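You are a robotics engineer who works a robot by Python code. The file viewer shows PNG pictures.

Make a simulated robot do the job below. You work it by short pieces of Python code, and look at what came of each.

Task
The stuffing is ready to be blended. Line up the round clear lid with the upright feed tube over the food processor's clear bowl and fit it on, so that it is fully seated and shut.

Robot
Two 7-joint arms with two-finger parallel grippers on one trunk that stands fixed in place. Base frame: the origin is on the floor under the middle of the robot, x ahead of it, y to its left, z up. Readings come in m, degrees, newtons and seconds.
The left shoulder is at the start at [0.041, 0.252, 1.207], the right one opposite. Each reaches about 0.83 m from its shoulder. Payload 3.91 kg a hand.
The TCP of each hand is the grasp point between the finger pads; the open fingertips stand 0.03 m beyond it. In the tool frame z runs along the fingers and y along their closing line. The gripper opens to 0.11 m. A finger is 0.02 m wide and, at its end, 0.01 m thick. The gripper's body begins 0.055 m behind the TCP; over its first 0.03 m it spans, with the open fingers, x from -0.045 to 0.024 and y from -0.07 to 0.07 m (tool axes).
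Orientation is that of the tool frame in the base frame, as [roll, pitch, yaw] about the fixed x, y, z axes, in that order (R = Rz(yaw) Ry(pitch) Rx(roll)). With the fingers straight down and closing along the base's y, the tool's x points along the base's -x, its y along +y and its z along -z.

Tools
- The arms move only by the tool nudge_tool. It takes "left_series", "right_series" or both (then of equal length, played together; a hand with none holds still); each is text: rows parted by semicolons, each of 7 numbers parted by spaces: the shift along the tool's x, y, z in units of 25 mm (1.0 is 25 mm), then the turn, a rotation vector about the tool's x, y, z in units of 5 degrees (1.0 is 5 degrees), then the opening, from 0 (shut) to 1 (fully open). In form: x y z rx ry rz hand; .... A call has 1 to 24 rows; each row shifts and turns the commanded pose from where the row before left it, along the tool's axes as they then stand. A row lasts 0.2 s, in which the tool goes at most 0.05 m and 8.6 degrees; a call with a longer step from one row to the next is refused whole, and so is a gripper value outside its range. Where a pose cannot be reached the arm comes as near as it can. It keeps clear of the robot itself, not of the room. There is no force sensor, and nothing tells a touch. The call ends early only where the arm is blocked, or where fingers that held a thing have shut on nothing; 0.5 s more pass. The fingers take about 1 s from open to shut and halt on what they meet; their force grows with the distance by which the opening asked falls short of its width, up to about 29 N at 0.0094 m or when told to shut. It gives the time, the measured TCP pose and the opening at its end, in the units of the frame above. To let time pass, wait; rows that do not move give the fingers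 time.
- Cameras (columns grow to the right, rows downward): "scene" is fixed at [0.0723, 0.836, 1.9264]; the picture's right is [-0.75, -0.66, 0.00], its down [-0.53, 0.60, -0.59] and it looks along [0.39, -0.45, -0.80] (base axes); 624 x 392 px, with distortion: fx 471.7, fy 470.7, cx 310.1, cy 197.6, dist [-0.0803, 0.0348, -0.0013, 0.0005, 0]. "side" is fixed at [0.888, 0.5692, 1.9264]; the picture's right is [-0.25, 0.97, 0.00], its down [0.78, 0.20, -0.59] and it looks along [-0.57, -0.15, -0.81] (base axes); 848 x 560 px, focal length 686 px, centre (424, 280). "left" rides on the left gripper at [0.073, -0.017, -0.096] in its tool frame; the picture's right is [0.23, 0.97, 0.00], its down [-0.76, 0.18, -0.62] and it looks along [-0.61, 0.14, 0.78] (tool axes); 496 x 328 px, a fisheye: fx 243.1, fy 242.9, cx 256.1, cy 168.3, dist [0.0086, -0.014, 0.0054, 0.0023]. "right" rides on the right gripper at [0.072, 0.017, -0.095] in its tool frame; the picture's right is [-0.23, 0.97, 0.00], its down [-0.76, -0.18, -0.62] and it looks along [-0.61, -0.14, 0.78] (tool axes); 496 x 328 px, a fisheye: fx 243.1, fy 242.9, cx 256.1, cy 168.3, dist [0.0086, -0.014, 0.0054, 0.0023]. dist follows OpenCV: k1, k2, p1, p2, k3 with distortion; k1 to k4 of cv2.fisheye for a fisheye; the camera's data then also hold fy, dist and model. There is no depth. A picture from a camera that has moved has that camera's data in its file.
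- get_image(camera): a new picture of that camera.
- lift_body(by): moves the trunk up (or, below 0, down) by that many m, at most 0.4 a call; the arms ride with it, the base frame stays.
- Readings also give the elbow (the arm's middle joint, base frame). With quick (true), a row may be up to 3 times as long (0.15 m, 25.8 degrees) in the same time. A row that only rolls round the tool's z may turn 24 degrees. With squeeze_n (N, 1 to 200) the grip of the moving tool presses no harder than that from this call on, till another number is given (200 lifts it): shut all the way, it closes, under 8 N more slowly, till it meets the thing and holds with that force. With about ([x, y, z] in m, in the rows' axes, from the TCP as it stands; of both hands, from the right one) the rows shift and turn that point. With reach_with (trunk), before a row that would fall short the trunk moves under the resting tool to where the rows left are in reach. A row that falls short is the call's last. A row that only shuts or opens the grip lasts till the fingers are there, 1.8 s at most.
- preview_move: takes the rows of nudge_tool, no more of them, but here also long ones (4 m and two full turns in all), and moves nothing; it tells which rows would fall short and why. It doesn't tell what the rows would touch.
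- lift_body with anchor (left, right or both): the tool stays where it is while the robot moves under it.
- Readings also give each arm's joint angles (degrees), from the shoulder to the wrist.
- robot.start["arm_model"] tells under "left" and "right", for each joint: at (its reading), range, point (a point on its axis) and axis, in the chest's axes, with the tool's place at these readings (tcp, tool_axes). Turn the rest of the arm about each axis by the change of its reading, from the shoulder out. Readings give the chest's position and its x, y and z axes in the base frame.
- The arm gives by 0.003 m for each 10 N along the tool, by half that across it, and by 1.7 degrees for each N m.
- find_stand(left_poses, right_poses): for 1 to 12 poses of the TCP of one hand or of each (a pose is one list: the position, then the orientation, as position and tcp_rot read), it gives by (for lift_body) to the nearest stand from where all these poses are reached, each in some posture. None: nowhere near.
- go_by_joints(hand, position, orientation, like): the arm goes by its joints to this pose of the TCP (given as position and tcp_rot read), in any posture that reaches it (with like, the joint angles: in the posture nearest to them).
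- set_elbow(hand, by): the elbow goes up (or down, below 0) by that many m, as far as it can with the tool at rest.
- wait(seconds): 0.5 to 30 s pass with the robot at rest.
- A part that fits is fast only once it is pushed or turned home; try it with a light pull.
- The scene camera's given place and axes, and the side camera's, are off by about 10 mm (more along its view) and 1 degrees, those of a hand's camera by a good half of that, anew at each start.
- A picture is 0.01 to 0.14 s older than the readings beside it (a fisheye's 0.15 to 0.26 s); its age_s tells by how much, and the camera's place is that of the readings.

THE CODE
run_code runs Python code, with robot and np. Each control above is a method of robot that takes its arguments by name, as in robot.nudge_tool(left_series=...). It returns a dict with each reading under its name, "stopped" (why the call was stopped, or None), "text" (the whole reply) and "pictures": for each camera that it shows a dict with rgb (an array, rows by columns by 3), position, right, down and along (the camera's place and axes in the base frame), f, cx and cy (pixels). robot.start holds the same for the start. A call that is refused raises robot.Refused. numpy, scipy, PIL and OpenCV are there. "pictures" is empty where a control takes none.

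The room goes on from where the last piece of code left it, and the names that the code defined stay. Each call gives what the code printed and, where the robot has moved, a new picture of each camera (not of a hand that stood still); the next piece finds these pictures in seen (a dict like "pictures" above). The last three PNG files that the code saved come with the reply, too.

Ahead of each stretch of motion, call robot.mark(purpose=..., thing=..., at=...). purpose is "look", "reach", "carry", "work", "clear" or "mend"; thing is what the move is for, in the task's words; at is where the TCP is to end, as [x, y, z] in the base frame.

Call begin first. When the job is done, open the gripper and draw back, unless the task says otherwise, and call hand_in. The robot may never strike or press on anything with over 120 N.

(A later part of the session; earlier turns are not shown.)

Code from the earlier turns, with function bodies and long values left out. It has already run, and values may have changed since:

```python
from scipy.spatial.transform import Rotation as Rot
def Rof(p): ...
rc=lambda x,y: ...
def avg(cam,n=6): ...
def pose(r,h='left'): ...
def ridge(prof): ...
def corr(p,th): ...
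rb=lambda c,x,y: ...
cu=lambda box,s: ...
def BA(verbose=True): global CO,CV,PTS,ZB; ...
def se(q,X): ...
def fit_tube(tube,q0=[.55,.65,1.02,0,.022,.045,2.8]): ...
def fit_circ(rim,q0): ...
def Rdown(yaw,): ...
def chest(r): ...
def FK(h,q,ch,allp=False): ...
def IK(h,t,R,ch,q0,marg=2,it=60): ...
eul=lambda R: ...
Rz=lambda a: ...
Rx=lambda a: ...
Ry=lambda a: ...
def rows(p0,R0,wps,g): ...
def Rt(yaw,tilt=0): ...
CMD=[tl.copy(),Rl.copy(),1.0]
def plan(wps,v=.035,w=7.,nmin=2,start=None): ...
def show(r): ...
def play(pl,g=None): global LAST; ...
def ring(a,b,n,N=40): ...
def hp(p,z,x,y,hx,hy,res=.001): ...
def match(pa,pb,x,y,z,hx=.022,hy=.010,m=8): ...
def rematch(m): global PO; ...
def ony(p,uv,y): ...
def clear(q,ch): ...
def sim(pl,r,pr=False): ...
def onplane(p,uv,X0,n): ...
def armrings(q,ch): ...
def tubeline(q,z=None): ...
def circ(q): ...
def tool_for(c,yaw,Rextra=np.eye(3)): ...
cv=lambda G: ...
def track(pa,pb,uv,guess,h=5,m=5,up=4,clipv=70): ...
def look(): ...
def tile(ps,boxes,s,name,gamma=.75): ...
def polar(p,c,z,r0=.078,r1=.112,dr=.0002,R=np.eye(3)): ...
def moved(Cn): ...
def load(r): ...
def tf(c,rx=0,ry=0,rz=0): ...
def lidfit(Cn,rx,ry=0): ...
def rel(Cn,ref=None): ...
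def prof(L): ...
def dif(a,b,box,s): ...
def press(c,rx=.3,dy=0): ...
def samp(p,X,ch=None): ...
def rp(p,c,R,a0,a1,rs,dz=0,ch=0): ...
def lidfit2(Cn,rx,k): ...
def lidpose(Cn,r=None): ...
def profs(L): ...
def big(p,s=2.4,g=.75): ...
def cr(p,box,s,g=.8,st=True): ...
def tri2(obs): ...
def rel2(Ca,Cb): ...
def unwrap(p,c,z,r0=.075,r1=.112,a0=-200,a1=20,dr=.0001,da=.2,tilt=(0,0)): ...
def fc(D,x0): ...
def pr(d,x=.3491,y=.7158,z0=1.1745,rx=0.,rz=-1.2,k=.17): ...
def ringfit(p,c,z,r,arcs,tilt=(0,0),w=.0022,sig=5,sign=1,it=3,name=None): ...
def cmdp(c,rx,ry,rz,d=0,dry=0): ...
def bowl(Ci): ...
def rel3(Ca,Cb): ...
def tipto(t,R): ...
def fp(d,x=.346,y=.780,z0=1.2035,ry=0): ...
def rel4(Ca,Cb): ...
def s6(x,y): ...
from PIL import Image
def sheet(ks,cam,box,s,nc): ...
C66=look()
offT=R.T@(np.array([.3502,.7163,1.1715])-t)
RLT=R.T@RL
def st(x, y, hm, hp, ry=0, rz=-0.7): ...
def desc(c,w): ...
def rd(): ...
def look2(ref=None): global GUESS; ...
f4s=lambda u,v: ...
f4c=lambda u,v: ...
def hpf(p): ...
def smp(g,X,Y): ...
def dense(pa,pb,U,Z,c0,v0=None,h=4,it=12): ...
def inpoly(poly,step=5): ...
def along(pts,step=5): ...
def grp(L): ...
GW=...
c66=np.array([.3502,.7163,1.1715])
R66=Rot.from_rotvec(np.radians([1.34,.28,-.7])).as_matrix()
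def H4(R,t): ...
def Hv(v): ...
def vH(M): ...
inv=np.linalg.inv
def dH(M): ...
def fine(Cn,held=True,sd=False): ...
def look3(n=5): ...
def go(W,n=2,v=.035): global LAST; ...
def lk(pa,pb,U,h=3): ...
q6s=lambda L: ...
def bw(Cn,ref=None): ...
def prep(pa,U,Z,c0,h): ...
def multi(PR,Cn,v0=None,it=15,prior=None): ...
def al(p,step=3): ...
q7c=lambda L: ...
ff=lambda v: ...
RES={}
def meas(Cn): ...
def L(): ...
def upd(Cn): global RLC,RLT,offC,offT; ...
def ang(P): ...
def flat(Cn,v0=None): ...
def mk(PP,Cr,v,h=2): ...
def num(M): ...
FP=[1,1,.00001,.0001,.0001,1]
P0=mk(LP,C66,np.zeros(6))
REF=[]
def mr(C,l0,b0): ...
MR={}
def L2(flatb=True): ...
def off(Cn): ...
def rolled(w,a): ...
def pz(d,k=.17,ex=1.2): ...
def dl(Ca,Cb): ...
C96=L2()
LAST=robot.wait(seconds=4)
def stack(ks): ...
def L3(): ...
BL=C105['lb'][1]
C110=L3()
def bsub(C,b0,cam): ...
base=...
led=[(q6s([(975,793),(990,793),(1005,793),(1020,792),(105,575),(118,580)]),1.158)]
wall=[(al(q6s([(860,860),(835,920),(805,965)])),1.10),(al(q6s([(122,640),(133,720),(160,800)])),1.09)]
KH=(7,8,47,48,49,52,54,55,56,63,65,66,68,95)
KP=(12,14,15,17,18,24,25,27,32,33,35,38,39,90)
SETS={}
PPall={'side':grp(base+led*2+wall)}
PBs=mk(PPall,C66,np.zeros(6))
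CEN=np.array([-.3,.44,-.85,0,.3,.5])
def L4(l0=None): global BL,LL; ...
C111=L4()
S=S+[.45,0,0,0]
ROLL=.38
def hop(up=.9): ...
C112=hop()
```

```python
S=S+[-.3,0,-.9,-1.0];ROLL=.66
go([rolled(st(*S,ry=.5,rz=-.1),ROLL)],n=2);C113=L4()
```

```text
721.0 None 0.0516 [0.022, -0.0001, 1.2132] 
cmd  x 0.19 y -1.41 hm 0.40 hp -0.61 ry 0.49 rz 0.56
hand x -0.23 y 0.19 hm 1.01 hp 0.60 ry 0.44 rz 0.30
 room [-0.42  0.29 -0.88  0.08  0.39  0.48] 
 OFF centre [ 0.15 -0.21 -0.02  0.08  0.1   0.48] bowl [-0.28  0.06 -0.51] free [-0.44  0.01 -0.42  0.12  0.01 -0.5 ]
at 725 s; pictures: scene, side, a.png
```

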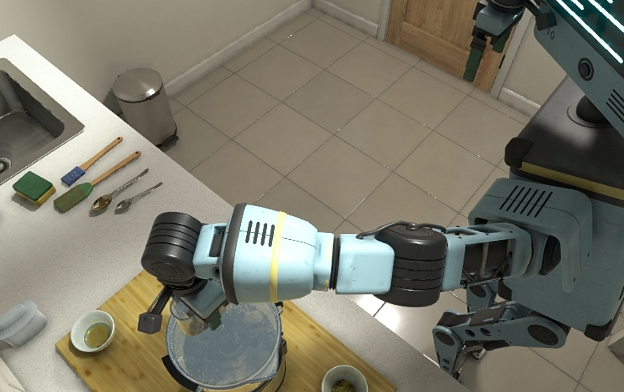

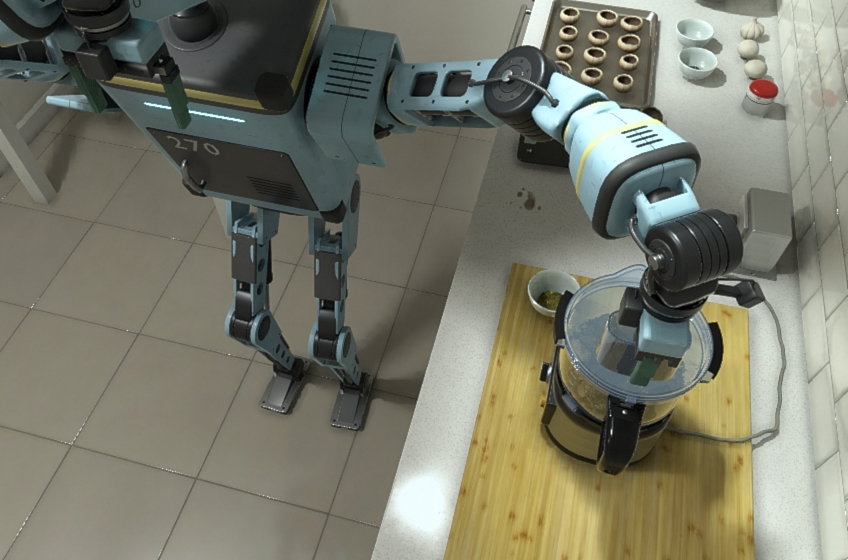

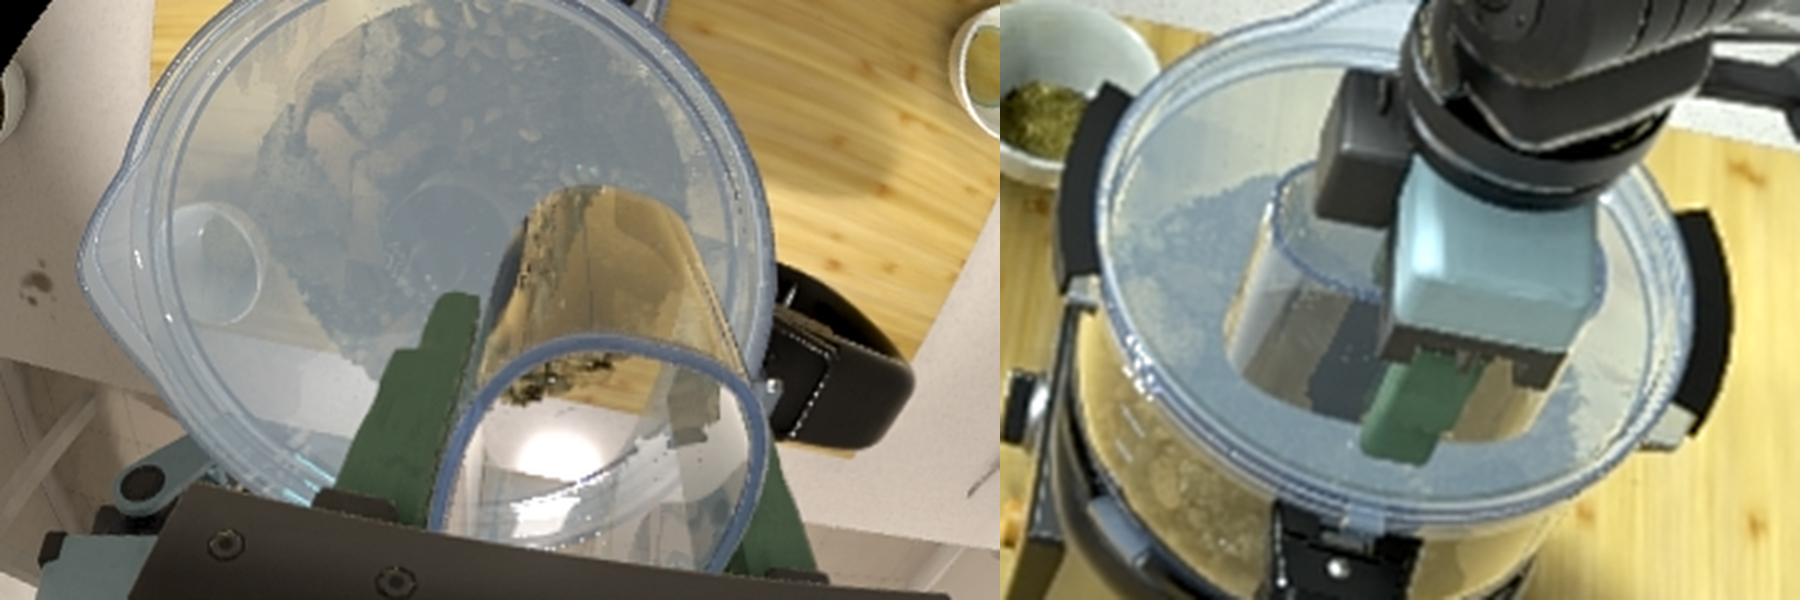

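```python
def handH(Cn):
    if 'W' not in Cn:
        pa,pb=C66['left'],Cn['left'];v0=vH(H4(Rof(pa),pa['position'])@inv(H4(Rof(pb),pb['position'])));Cn['W']=Hv(dense(pa,pb,*GW,c66,v0,it=20)[0])
    return num(inv(Cn['W'])@C96['fine'][2])
def fuse(Cs):
    F=np.array([num(Hv(C['lb'][0])) for C in Cs]);Hh=np.array([handH(C) for C in Cs]);d=(F-Hh).mean(0)
    print('fixed-hand y',(F-Hh-d)[:,1].round(2),'x',(F-Hh-d)[:,0].round(2));o=Cs[-1]['o']+(Hh[-1]+d-F[-1])/2;print('fused',o.round(2));return o
o=fuse([C110,C111,C112,C113])
ROLL+=o[1]/.785*1.3;print(ROLL)
go([rolled(st(*(S+[0,0,.3,.3]),ry=.5,rz=-.1),ROLL)],n=1);C114=L4();o=fuse([C110,C111,C112,C113,C114])
```

```text
fixed-hand y [ 0.04  0.02 -0.04 -0.01] x [ 0.04 -0.05  0.04 -0.03]
fused [ 0.16 -0.2  -0.01  0.1   0.09  0.49]
0.327344947050737
729.6 None 0.0516 [0.022, -0.0001, 1.2132] 
cmd  x 0.17 y -1.15 hm 0.70 hp -0.30 ry 0.50 rz 0.23
hand x -0.13 y 0.19 hm 1.01 hp 0.60 ry 0.44 rz 0.30
 room [-0.41  0.28 -0.92  0.08  0.41  0.48] 
 OFF centre [ 0.16 -0.2  -0.06  0.07  0.11  0.48] bowl [-0.27  0.04 -0.5 ] free [-0.46 -0.03 -0.51  0.15 -0.   -0.49]
fixed-hand y [ 0.03  0.01 -0.04 -0.02  0.02] x [ 0.04 -0.05  0.04 -0.02 -0.01]
fused [ 0.16 -0.21 -0.03  0.11  0.09  0.48]
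at 734 s; pictures: scene, side, a.png
```

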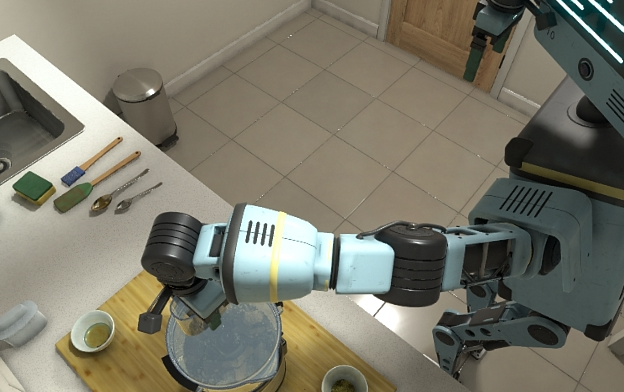

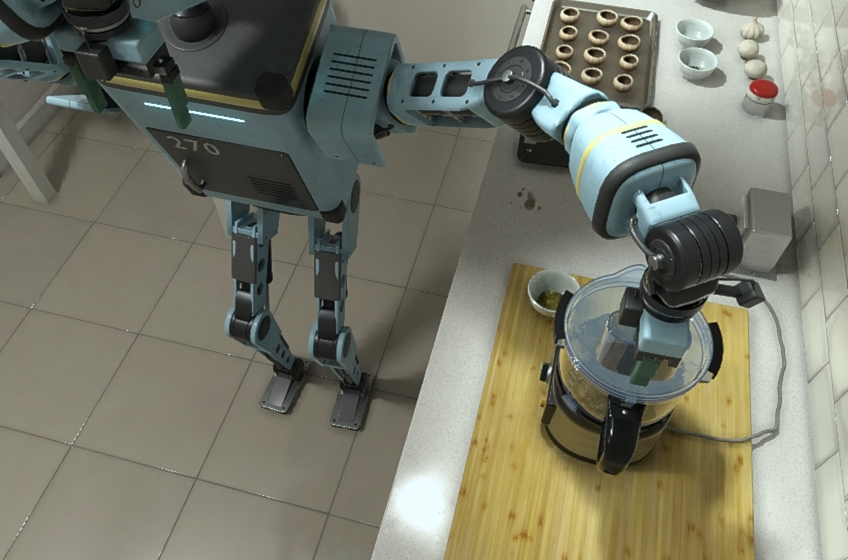

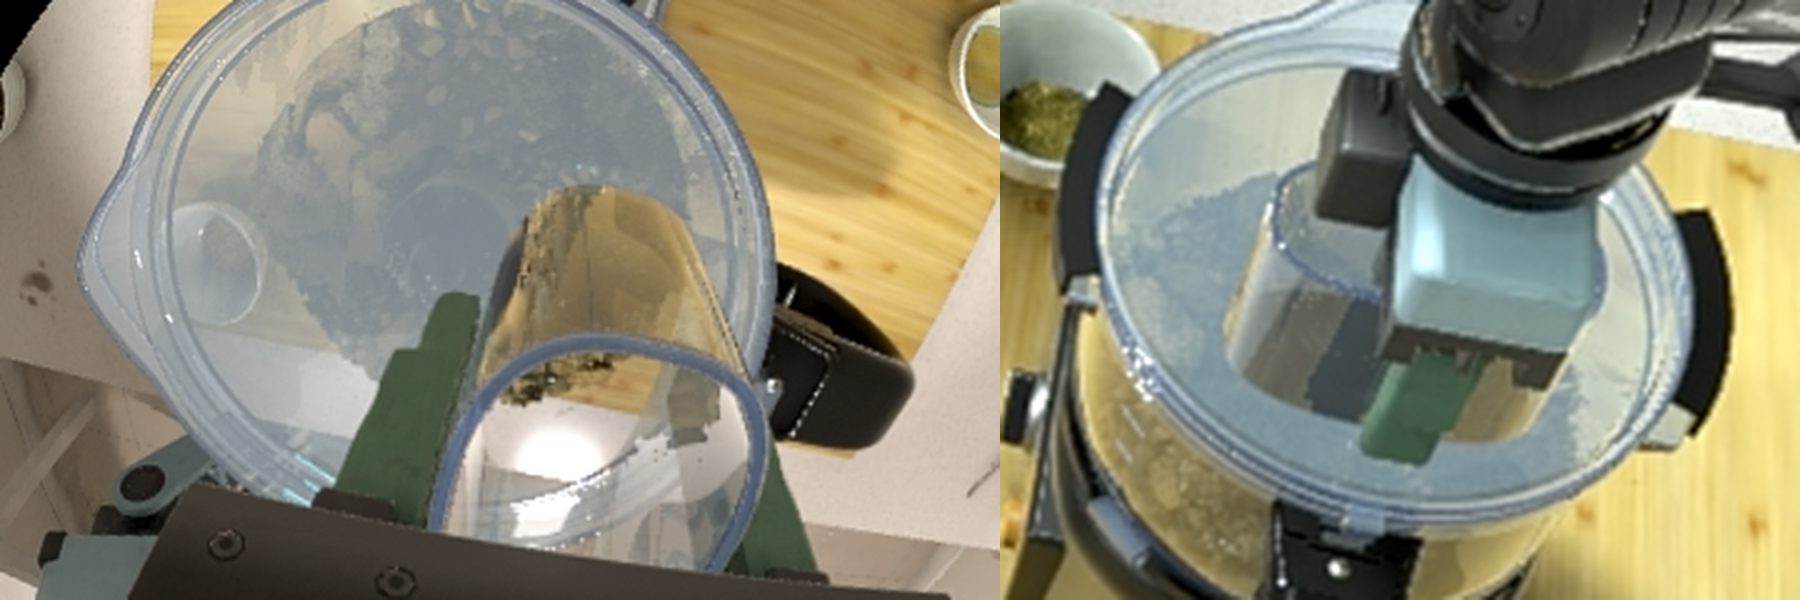

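```python
print(LAST['time'], S, ROLL, CMD[0], CMD[2])
C115=L4();o=fuse([C110,C111,C112,C113,C114,C115])
```

```text
729.6 [ 0.15 -0.9   0.4  -0.6 ] 0.327344947050737 [0.3948 0.7185 1.2048] 0.0
cmd  x 0.17 y -1.15 hm 0.70 hp -0.30 ry 0.50 rz 0.23
hand x -0.13 y 0.19 hm 1.01 hp 0.60 ry 0.44 rz 0.30
 room [-0.4   0.28 -0.96  0.08  0.39  0.47] 
 OFF centre [ 0.17 -0.21 -0.1   0.08  0.09  0.47] bowl [-0.27  0.05 -0.5 ] free [-0.43 -0.01 -0.43  0.14 -0.01 -0.5 ]
fixed-hand y [ 0.03  0.01 -0.05 -0.03  0.02  0.02] x [ 0.04 -0.04  0.05 -0.02 -0.01 -0.01]
fused [ 0.17 -0.22 -0.06  0.11  0.08  0.48]
at 741 s; pictures: a.png
```

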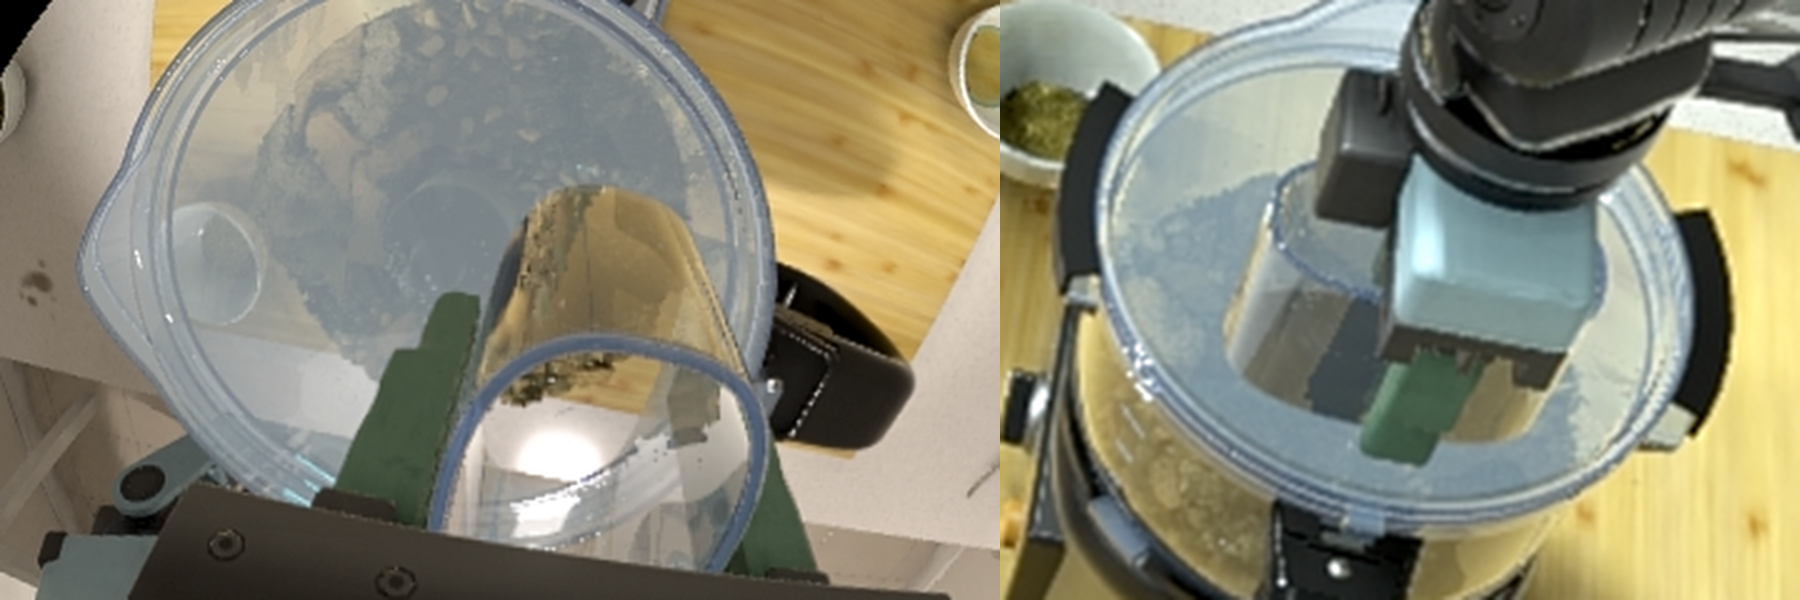

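```python
robot.mark(purpose='carry',thing='round clear lid: centred and level on the bowl',at=st(*S)[0].tolist())
ROLL=.25
C116=hop(1.2);HC=[C110,C111,C112,C113,C116];o=fuse(HC)
```

```text
741.9 None 0.0516 [0.0221, -0.0, 1.2132] 
cmd  x 0.16 y -1.09 hm 0.30 hp -0.70 ry 0.50 rz 0.15
hand x 0.17 y 0.49 hm 1.11 hp 0.70 ry 0.44 rz 0.30
 room [-0.08  0.53 -0.79  0.18  0.37  0.53] 
 OFF centre [0.47 0.03 0.06 0.18 0.07 0.53] bowl [-0.26  0.05 -0.5 ] free [-0.4  -0.02 -0.4   0.16 -0.01 -0.5 ]
fixed-hand y [ 0.05  0.03 -0.03 -0.   -0.05] x [ 0.04 -0.05  0.04 -0.03  0.  ]
fused [0.47 0.06 0.02 0.14 0.07 0.51]
at 746 s; pictures: scene, side, a.png
```

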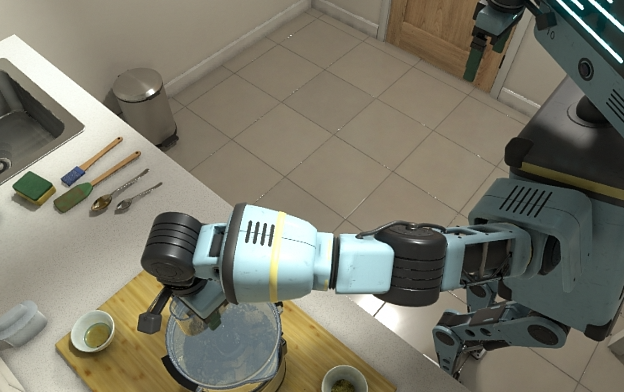

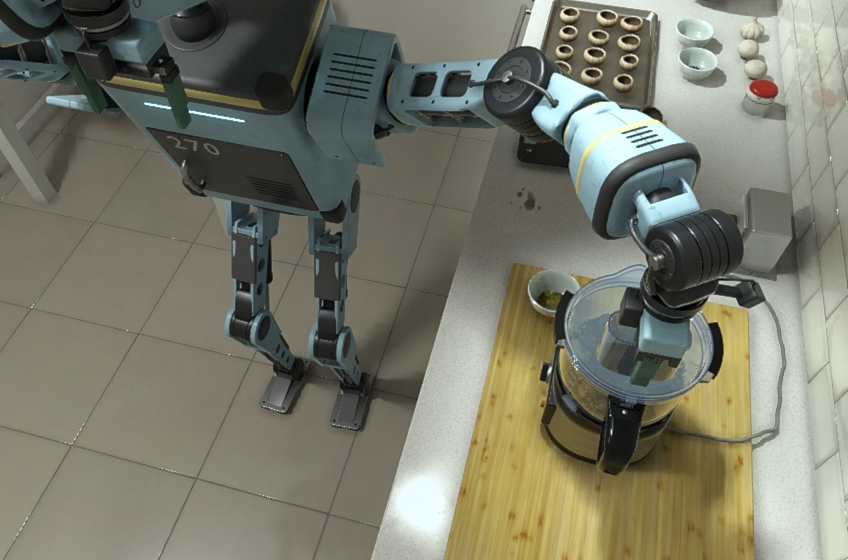

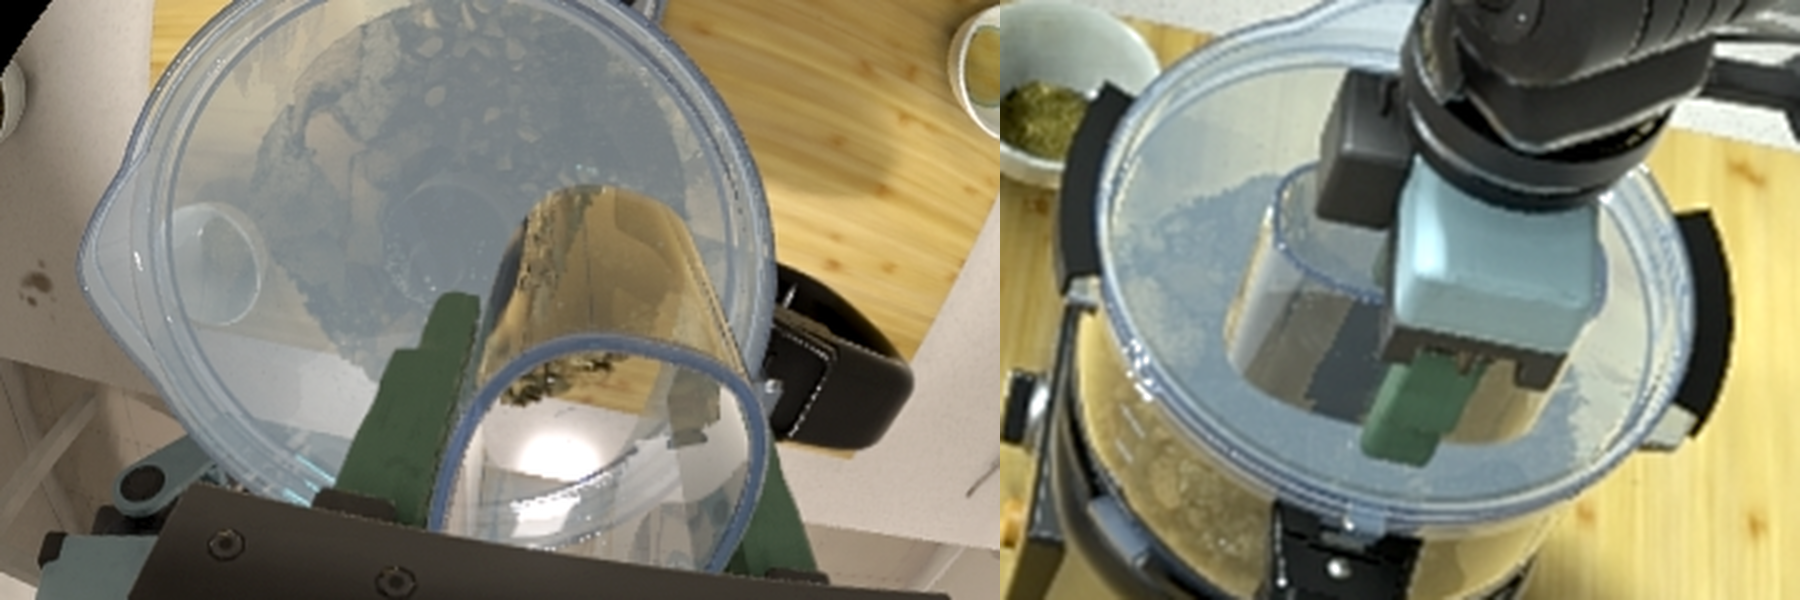

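```python
PB0=(CMD[0].copy(),CMD[1].copy());PIV=np.array([.3501,.7171,1.160])
def pzt(d,t,dx=0,k=.17,ex=1.2):
    p=PIV+Ry(t)@(PB0[0]-PIV);return (p+np.array([.08*d+dx,.26*d+ex*min(1,d/8),-d])*1e-3,Ry(t-k*d)@PB0[1])
robot.mark(purpose='work',thing='round clear lid: press it home on the bowl',at=(PB0[0]-[0,0,.004]).tolist())
go([pzt(2,0),pzt(4,.3),pzt(6,.7),pzt(8,1.1,-.3),pzt(10,1.5,-.6)],n=1);C117=L4()
```

```text
747.9 None 0.0516 [0.0219, -0.0024, 1.2147] 
cmd  x 1.62 y 2.71 hm -11.04 hp -12.04 ry 0.30 rz 0.15
hand x 0.16 y 0.47 hm 1.19 hp 0.75 ry 1.04 rz 0.31
 room [-0.03  0.56 -0.85  0.18  0.62  0.54] 
 OFF centre [0.49 0.08 0.01 0.18 0.32 0.55] bowl [-0.23  0.04 -0.5 ] free [-0.36 -0.03 -0.36  0.15  0.03 -0.49]
at 752 s; pictures: scene, side, a.png
```

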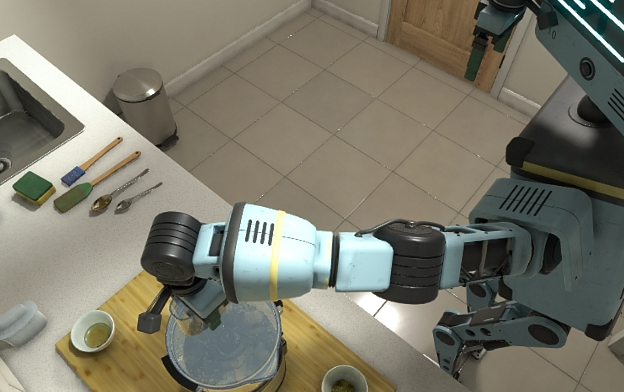

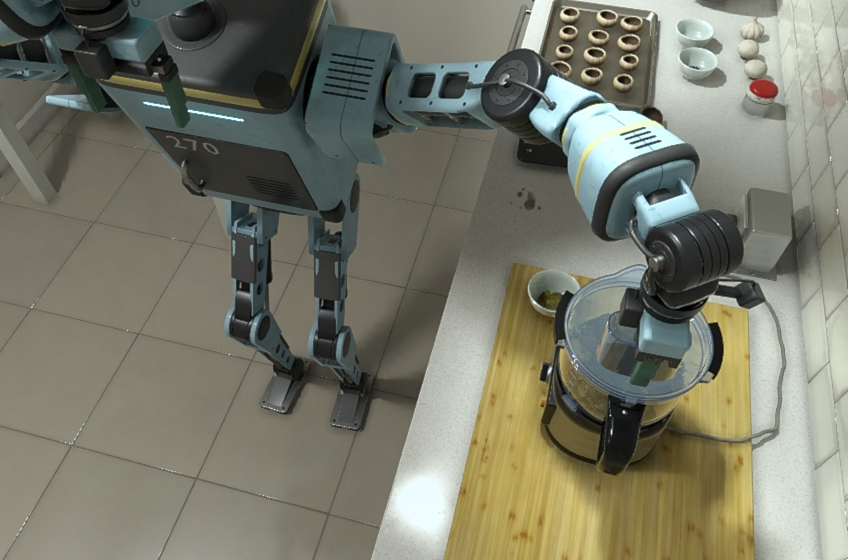

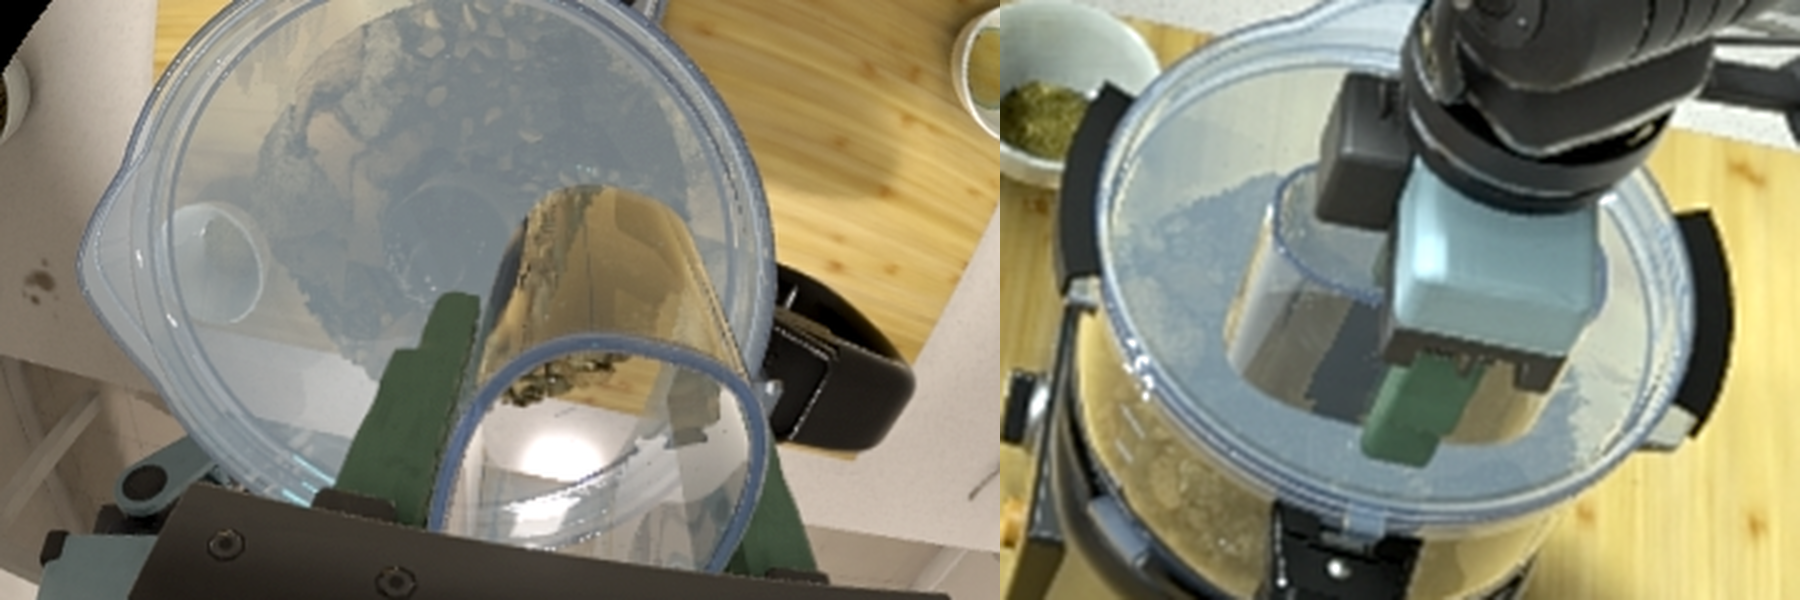

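```python
go([pzt(12,1.9,-.6),pzt(14,2.3,-.7),pzt(16,2.6,-.8),pzt(17,2.8,-.8)],n=1);C118=L4()
print((handH(C118)-handH(C116)).round(2),(handH(C117)-handH(C116)).round(2))
```

```text
756.8 None 0.0516 [0.0192, -0.004, 1.2132] 
cmd  x 2.89 y 4.53 hm -19.01 hp -20.01 ry 0.41 rz 0.15
hand x 1.21 y 0.59 hm 1.28 hp 0.83 ry 1.14 rz 0.41
 room [ 0.2   0.66 -0.73  0.29  0.98  0.52] 
 OFF centre [0.58 0.11 0.13 0.28 0.68 0.54] bowl [-0.08  0.11 -0.52] free [-0.24  0.05 -0.35  0.11  0.04 -0.5 ]
[ 0.31  0.13 -0.5  -0.16  0.55  0.09] [ 0.05 -0.01  0.09  0.07  0.41  0.01]
at 761 s; pictures: scene, side, a.png
```

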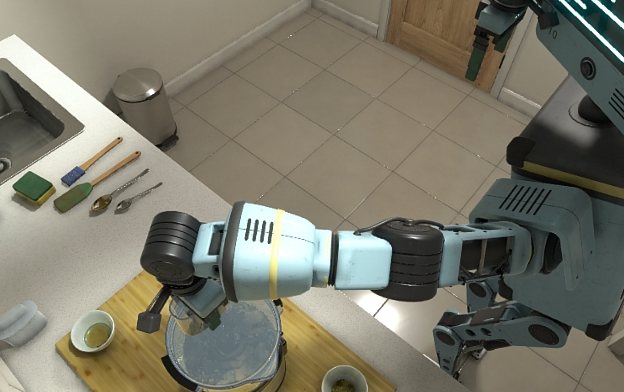

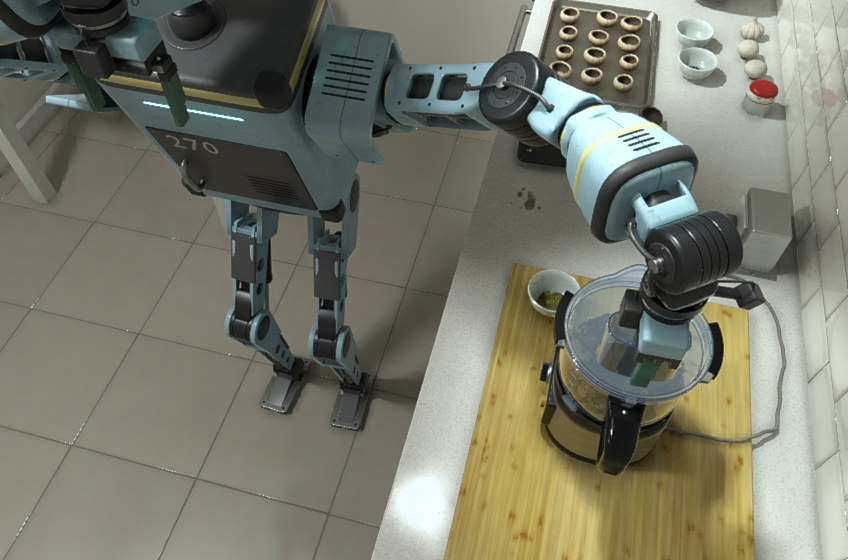

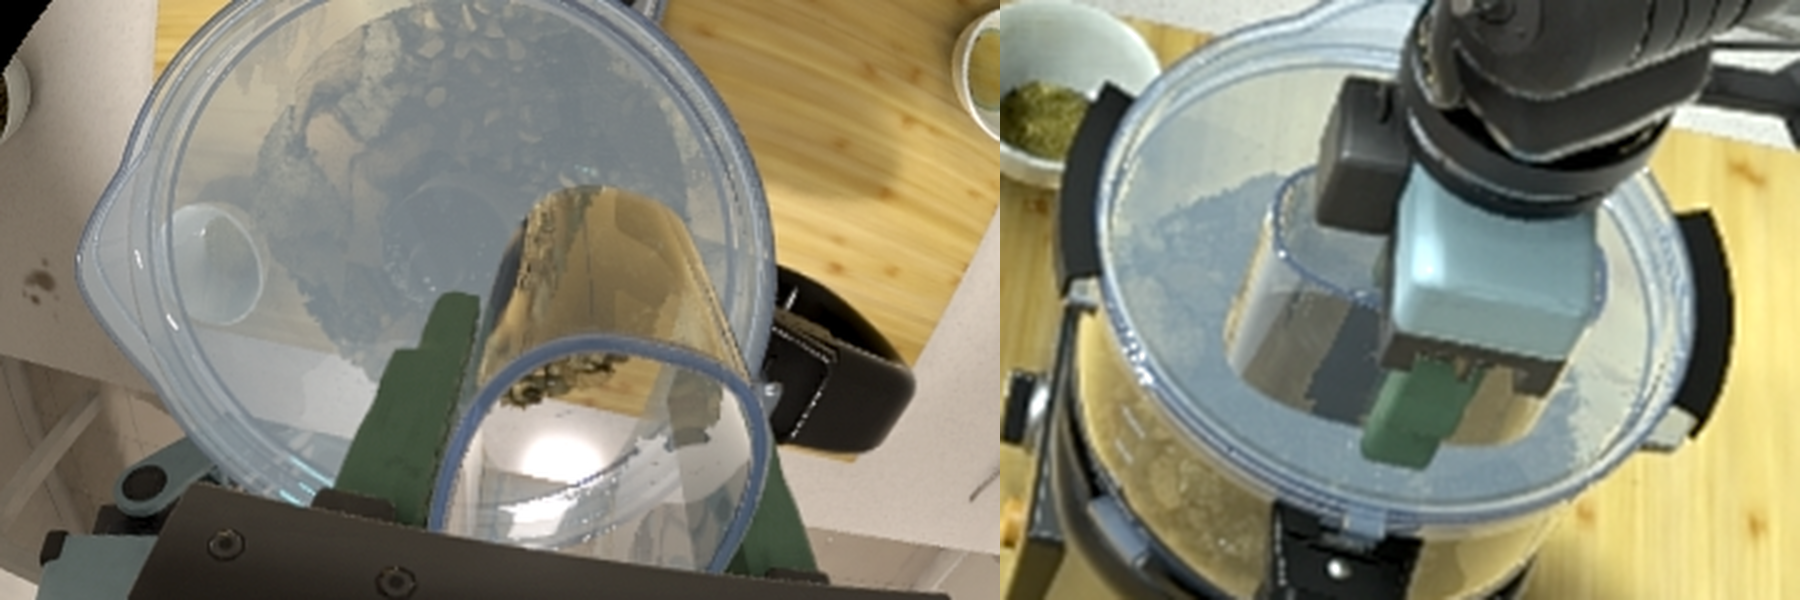

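```python
print(LAST['text'])
A1=np.array(LAST['chest axes']).T;p1=np.array(LAST['chest position'])
A0=np.array([[0.9479, 0.0, -0.3186], [0.0, 1.0, 0.0], [0.3186, 0.0, 0.9479]]).T;p0=np.array([.022,0,1.213])
t,R=pose(LAST);tc=p0+A0@A1.T@(t-p1)
print('chest turn',np.degrees(Rot.from_matrix(A1@A0.T).as_rotvec()).round(2),'trunk give at tool',((t-tc)*1e3).round(1),'total give',((t-CMD[0])*1e3).round(1),np.degrees(Rot.from_matrix(R@CMD[1].T).as_rotvec()).round(2))
```

```text
time: 756.8
left_position: [0.3962, 0.7203, 1.2052]
left_tcp_rot: [-179.2, -0.8, 91.1]
left_gripper_width: 0.0516
left_joint angles: [-12.4, 126.3, -0.1, 41.9, -44.6, 92.2, 54.1]
left_elbow: [0.1681, 0.519, 1.3618]
right_position: [0.2942, 0.0358, 1.3698]
right_tcp_rot: [179.8, 0.2, 180.0]
right_gripper_width: 0.11
right_joint angles: [144.6, 1.3, -65.8, 81.5, -54.0, 115.3, -83.5]
right_elbow: [0.3061, -0.2339, 1.4146]
left joints allow a turn about the tool's z of: [230.0, -130.0]
trunk travel left (down, up): [-0.463, 0.051]
chest position: [0.0192, -0.004, 1.2132]
chest axes: [[0.9488, 0.0008, -0.316], [0.0, 1.0, 0.0025], [0.316, -0.0024, 0.9488]]
chest turn [ 0.14 -0.16 -0.  ] trunk give at tool [-2.8 -4.   3.1] total give [-1.3 -3.9 20. ] [0.15 0.73 0.26]
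at 761 s; pictures: none, as the robot has not moved
```

```python
print(LAST['time'],(pose(LAST)[0]-CMD[0]).round(4))
S=np.array([-.1,-1.2,10.2,9.2])
W=[pzt(11,1.5,-.3),pzt(5,.5),pzt(0,0),st(*(S-[0,0,5,5]),ry=.45,rz=-.3),st(*S,ry=.45,rz=-.45)]
robot.mark(purpose='mend',thing='round clear lid: lift it clear to set it on again',at=W[-1][0].tolist())
go(W,n=1);C119=L4()
```

```text
756.8 [-0.0013 -0.0039  0.02  ]
763.9 None 0.0518 [0.0224, 0.0009, 1.2127] 
cmd  x -0.10 y -1.20 hm 10.20 hp 9.20 ry 0.45 rz -0.45
hand x 2.09 y 0.08 hm 11.17 hp 9.32 ry 0.33 rz -0.61
 room [ 0.14  0.14  9.71  9.6   0.47 -0.46] 
 OFF centre [ 0.52 -0.4  10.56  9.6   0.17 -0.44] bowl [-0.08  0.1  -0.53] free [-0.21  0.07 -0.31  0.07 -0.02 -0.51]
at 764 s; pictures: scene, right, left, side, a.png
```

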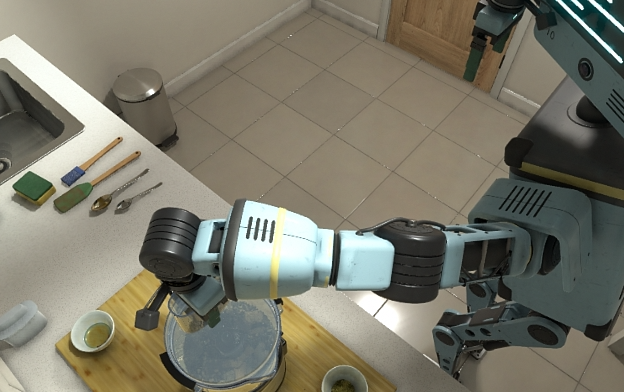

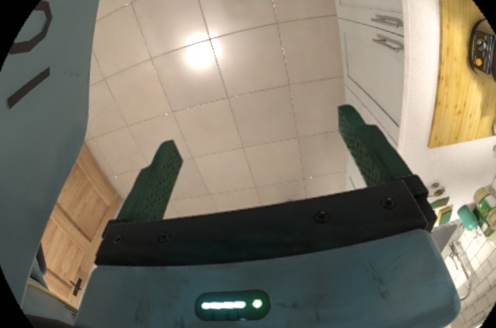

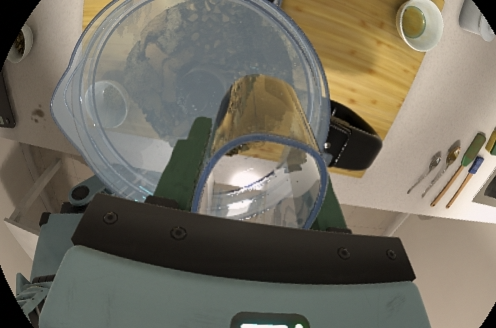

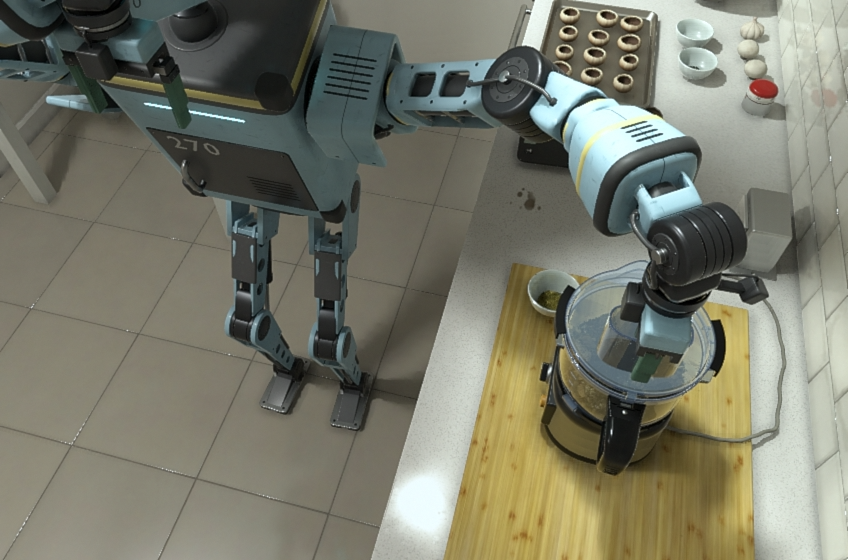

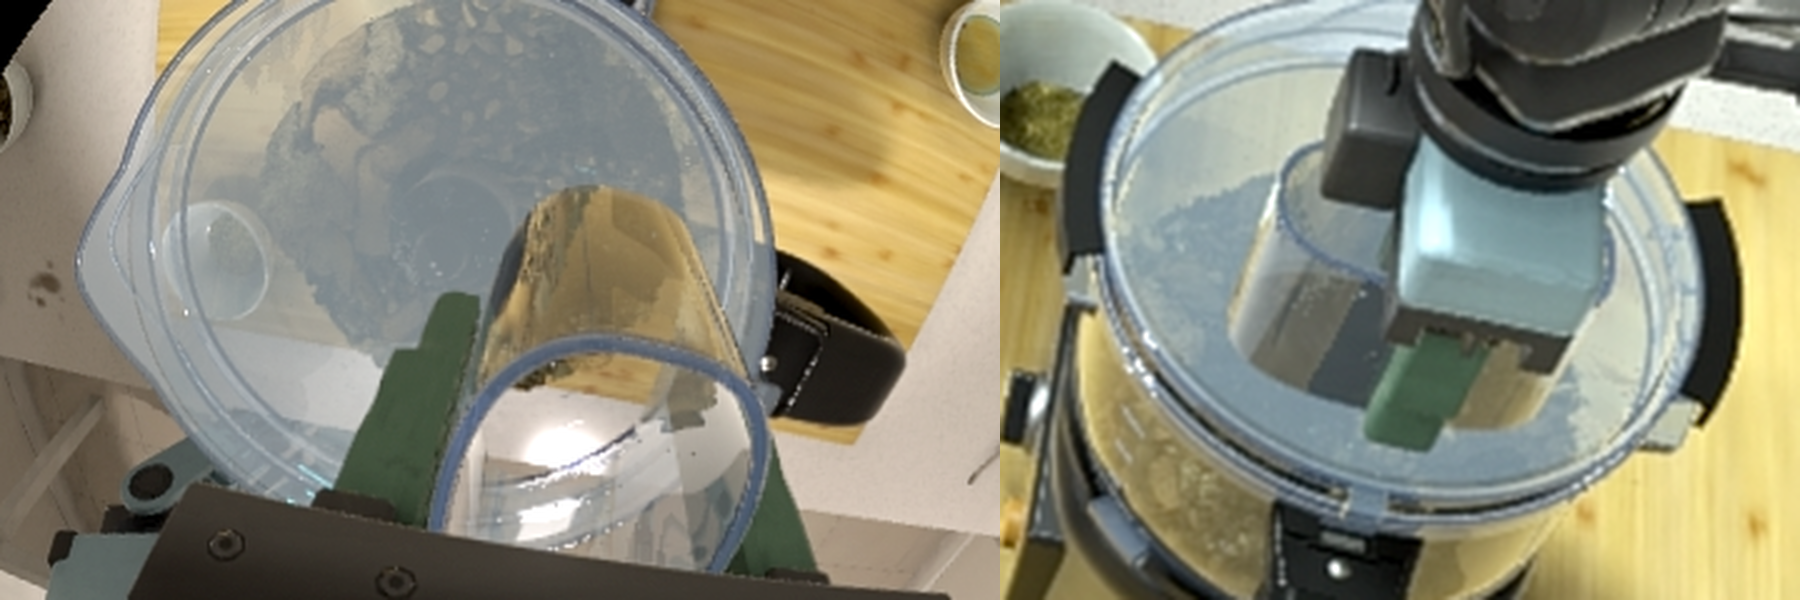

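```python
S=S+[-.4,.38,-1.0,-.05];RZ=-.15;RY=.35
robot.mark(purpose='carry',thing='round clear lid: centred and level over the bowl',at=st(*S)[0].tolist())
go([st(*S,ry=RY,rz=RZ)],n=1);C120=L4();HC=[C119,C120];o=fuse(HC)
```

```text
765.1 None 0.0518 [0.0224, 0.0009, 1.2127] 
cmd  x -0.50 y -0.82 hm 9.20 hp 9.15 ry 0.35 rz -0.15
hand x 0.00 y -0.10 hm 10.29 hp 9.88 ry 0.54 rz -0.10
 room [-0.87  0.42  8.31  9.63  0.52  0.09] 
 OFF centre [-0.49 -0.14  9.16  9.62  0.23  0.12] bowl [-0.08  0.11 -0.53] free [-0.2   0.08 -0.31  0.07 -0.04 -0.52]
fixed-hand y [-0.  0.] x [ 0.01 -0.01]
fused [-0.49 -0.14  9.14  9.62  0.23  0.12]
at 766 s; pictures: scene, side, a.png
```

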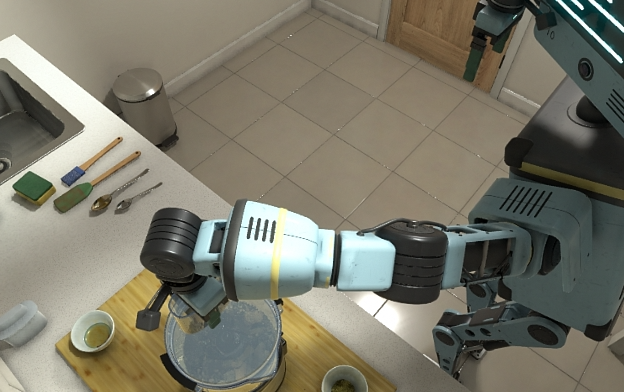

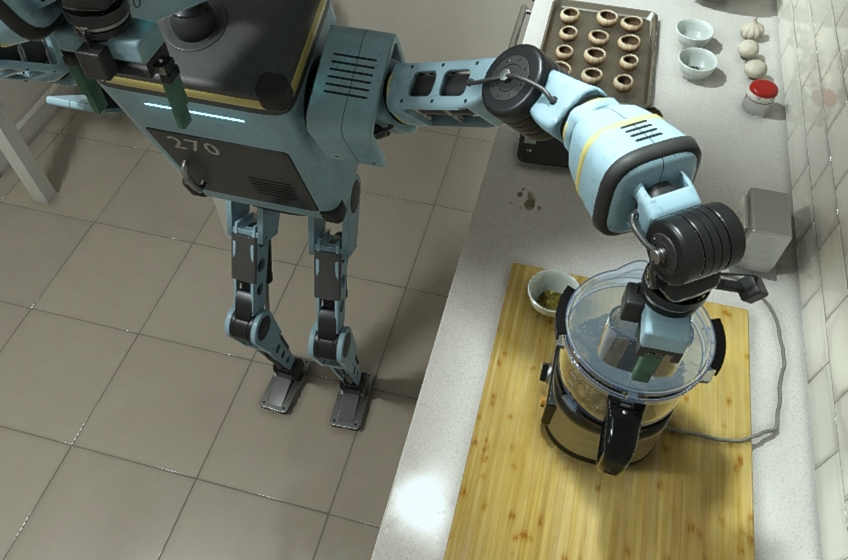

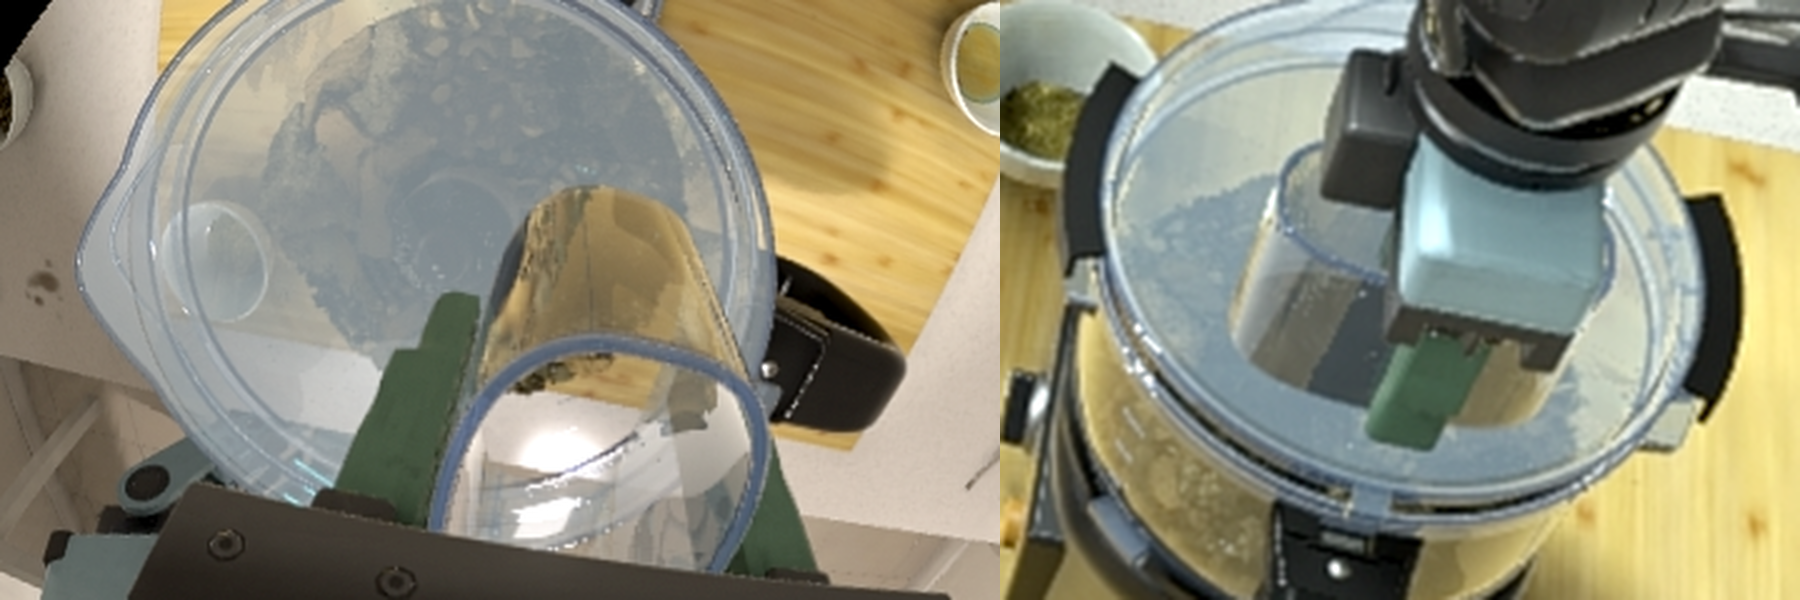

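```python
print(S,RY,RZ)
print(CMD)
r=L4()
```

```text
[-0.5  -0.82  9.2   9.15] 0.35 -0.15
[array([0.3941, 0.7184, 1.2139]), array([[-0.0097,  1.    , -0.0004],
       [ 0.9998,  0.0097,  0.0156],
       [ 0.0156, -0.0002, -0.9999]]), 0.0]
cmd  x -0.50 y -0.82 hm 9.20 hp 9.15 ry 0.35 rz -0.15
hand x 0.00 y -0.10 hm 10.29 hp 9.88 ry 0.54 rz -0.10
 room [-0.86  0.41  8.32  9.64  0.52  0.09] 
 OFF centre [-0.48 -0.14  9.18  9.63  0.22  0.12] bowl [-0.08  0.1  -0.53] free [-0.2   0.08 -0.3   0.07 -0.04 -0.52]
at 766 s; pictures: a.png
```

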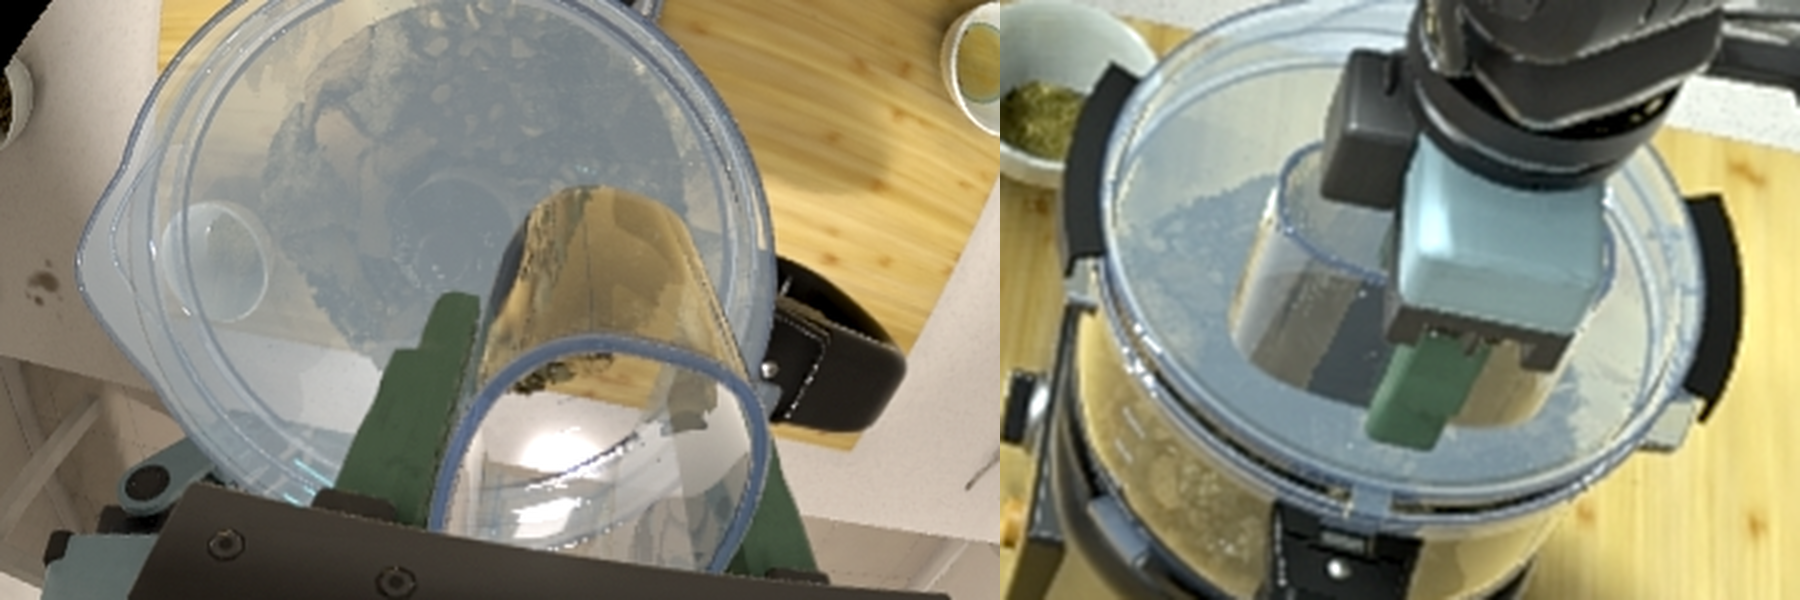

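```python
S=[-.25,-.68,10.2,9.75]
w=st(*S,ry=RY,rz=RZ)
robot.mark(purpose="carry",thing="round clear lid",at=[float(v) for v in w[0]])
go([w],2)
C121=L4()
```

```text
767.4 None 0.0518 [0.0224, 0.0009, 1.2127] 
cmd  x -0.25 y -0.68 hm 10.20 hp 9.75 ry 0.35 rz -0.15
hand x -0.15 y 0.20 hm 11.91 hp 11.50 ry 0.44 rz -0.10
 room [-0.49  0.97  9.95 11.21  0.52  0.08] 
 OFF centre [-0.12  0.43 10.8  11.2   0.22  0.11] bowl [-0.08  0.1  -0.53] free [-0.22  0.11 -0.33  0.04 -0.03 -0.52]
at 768 s; pictures: scene, side, a.png
```

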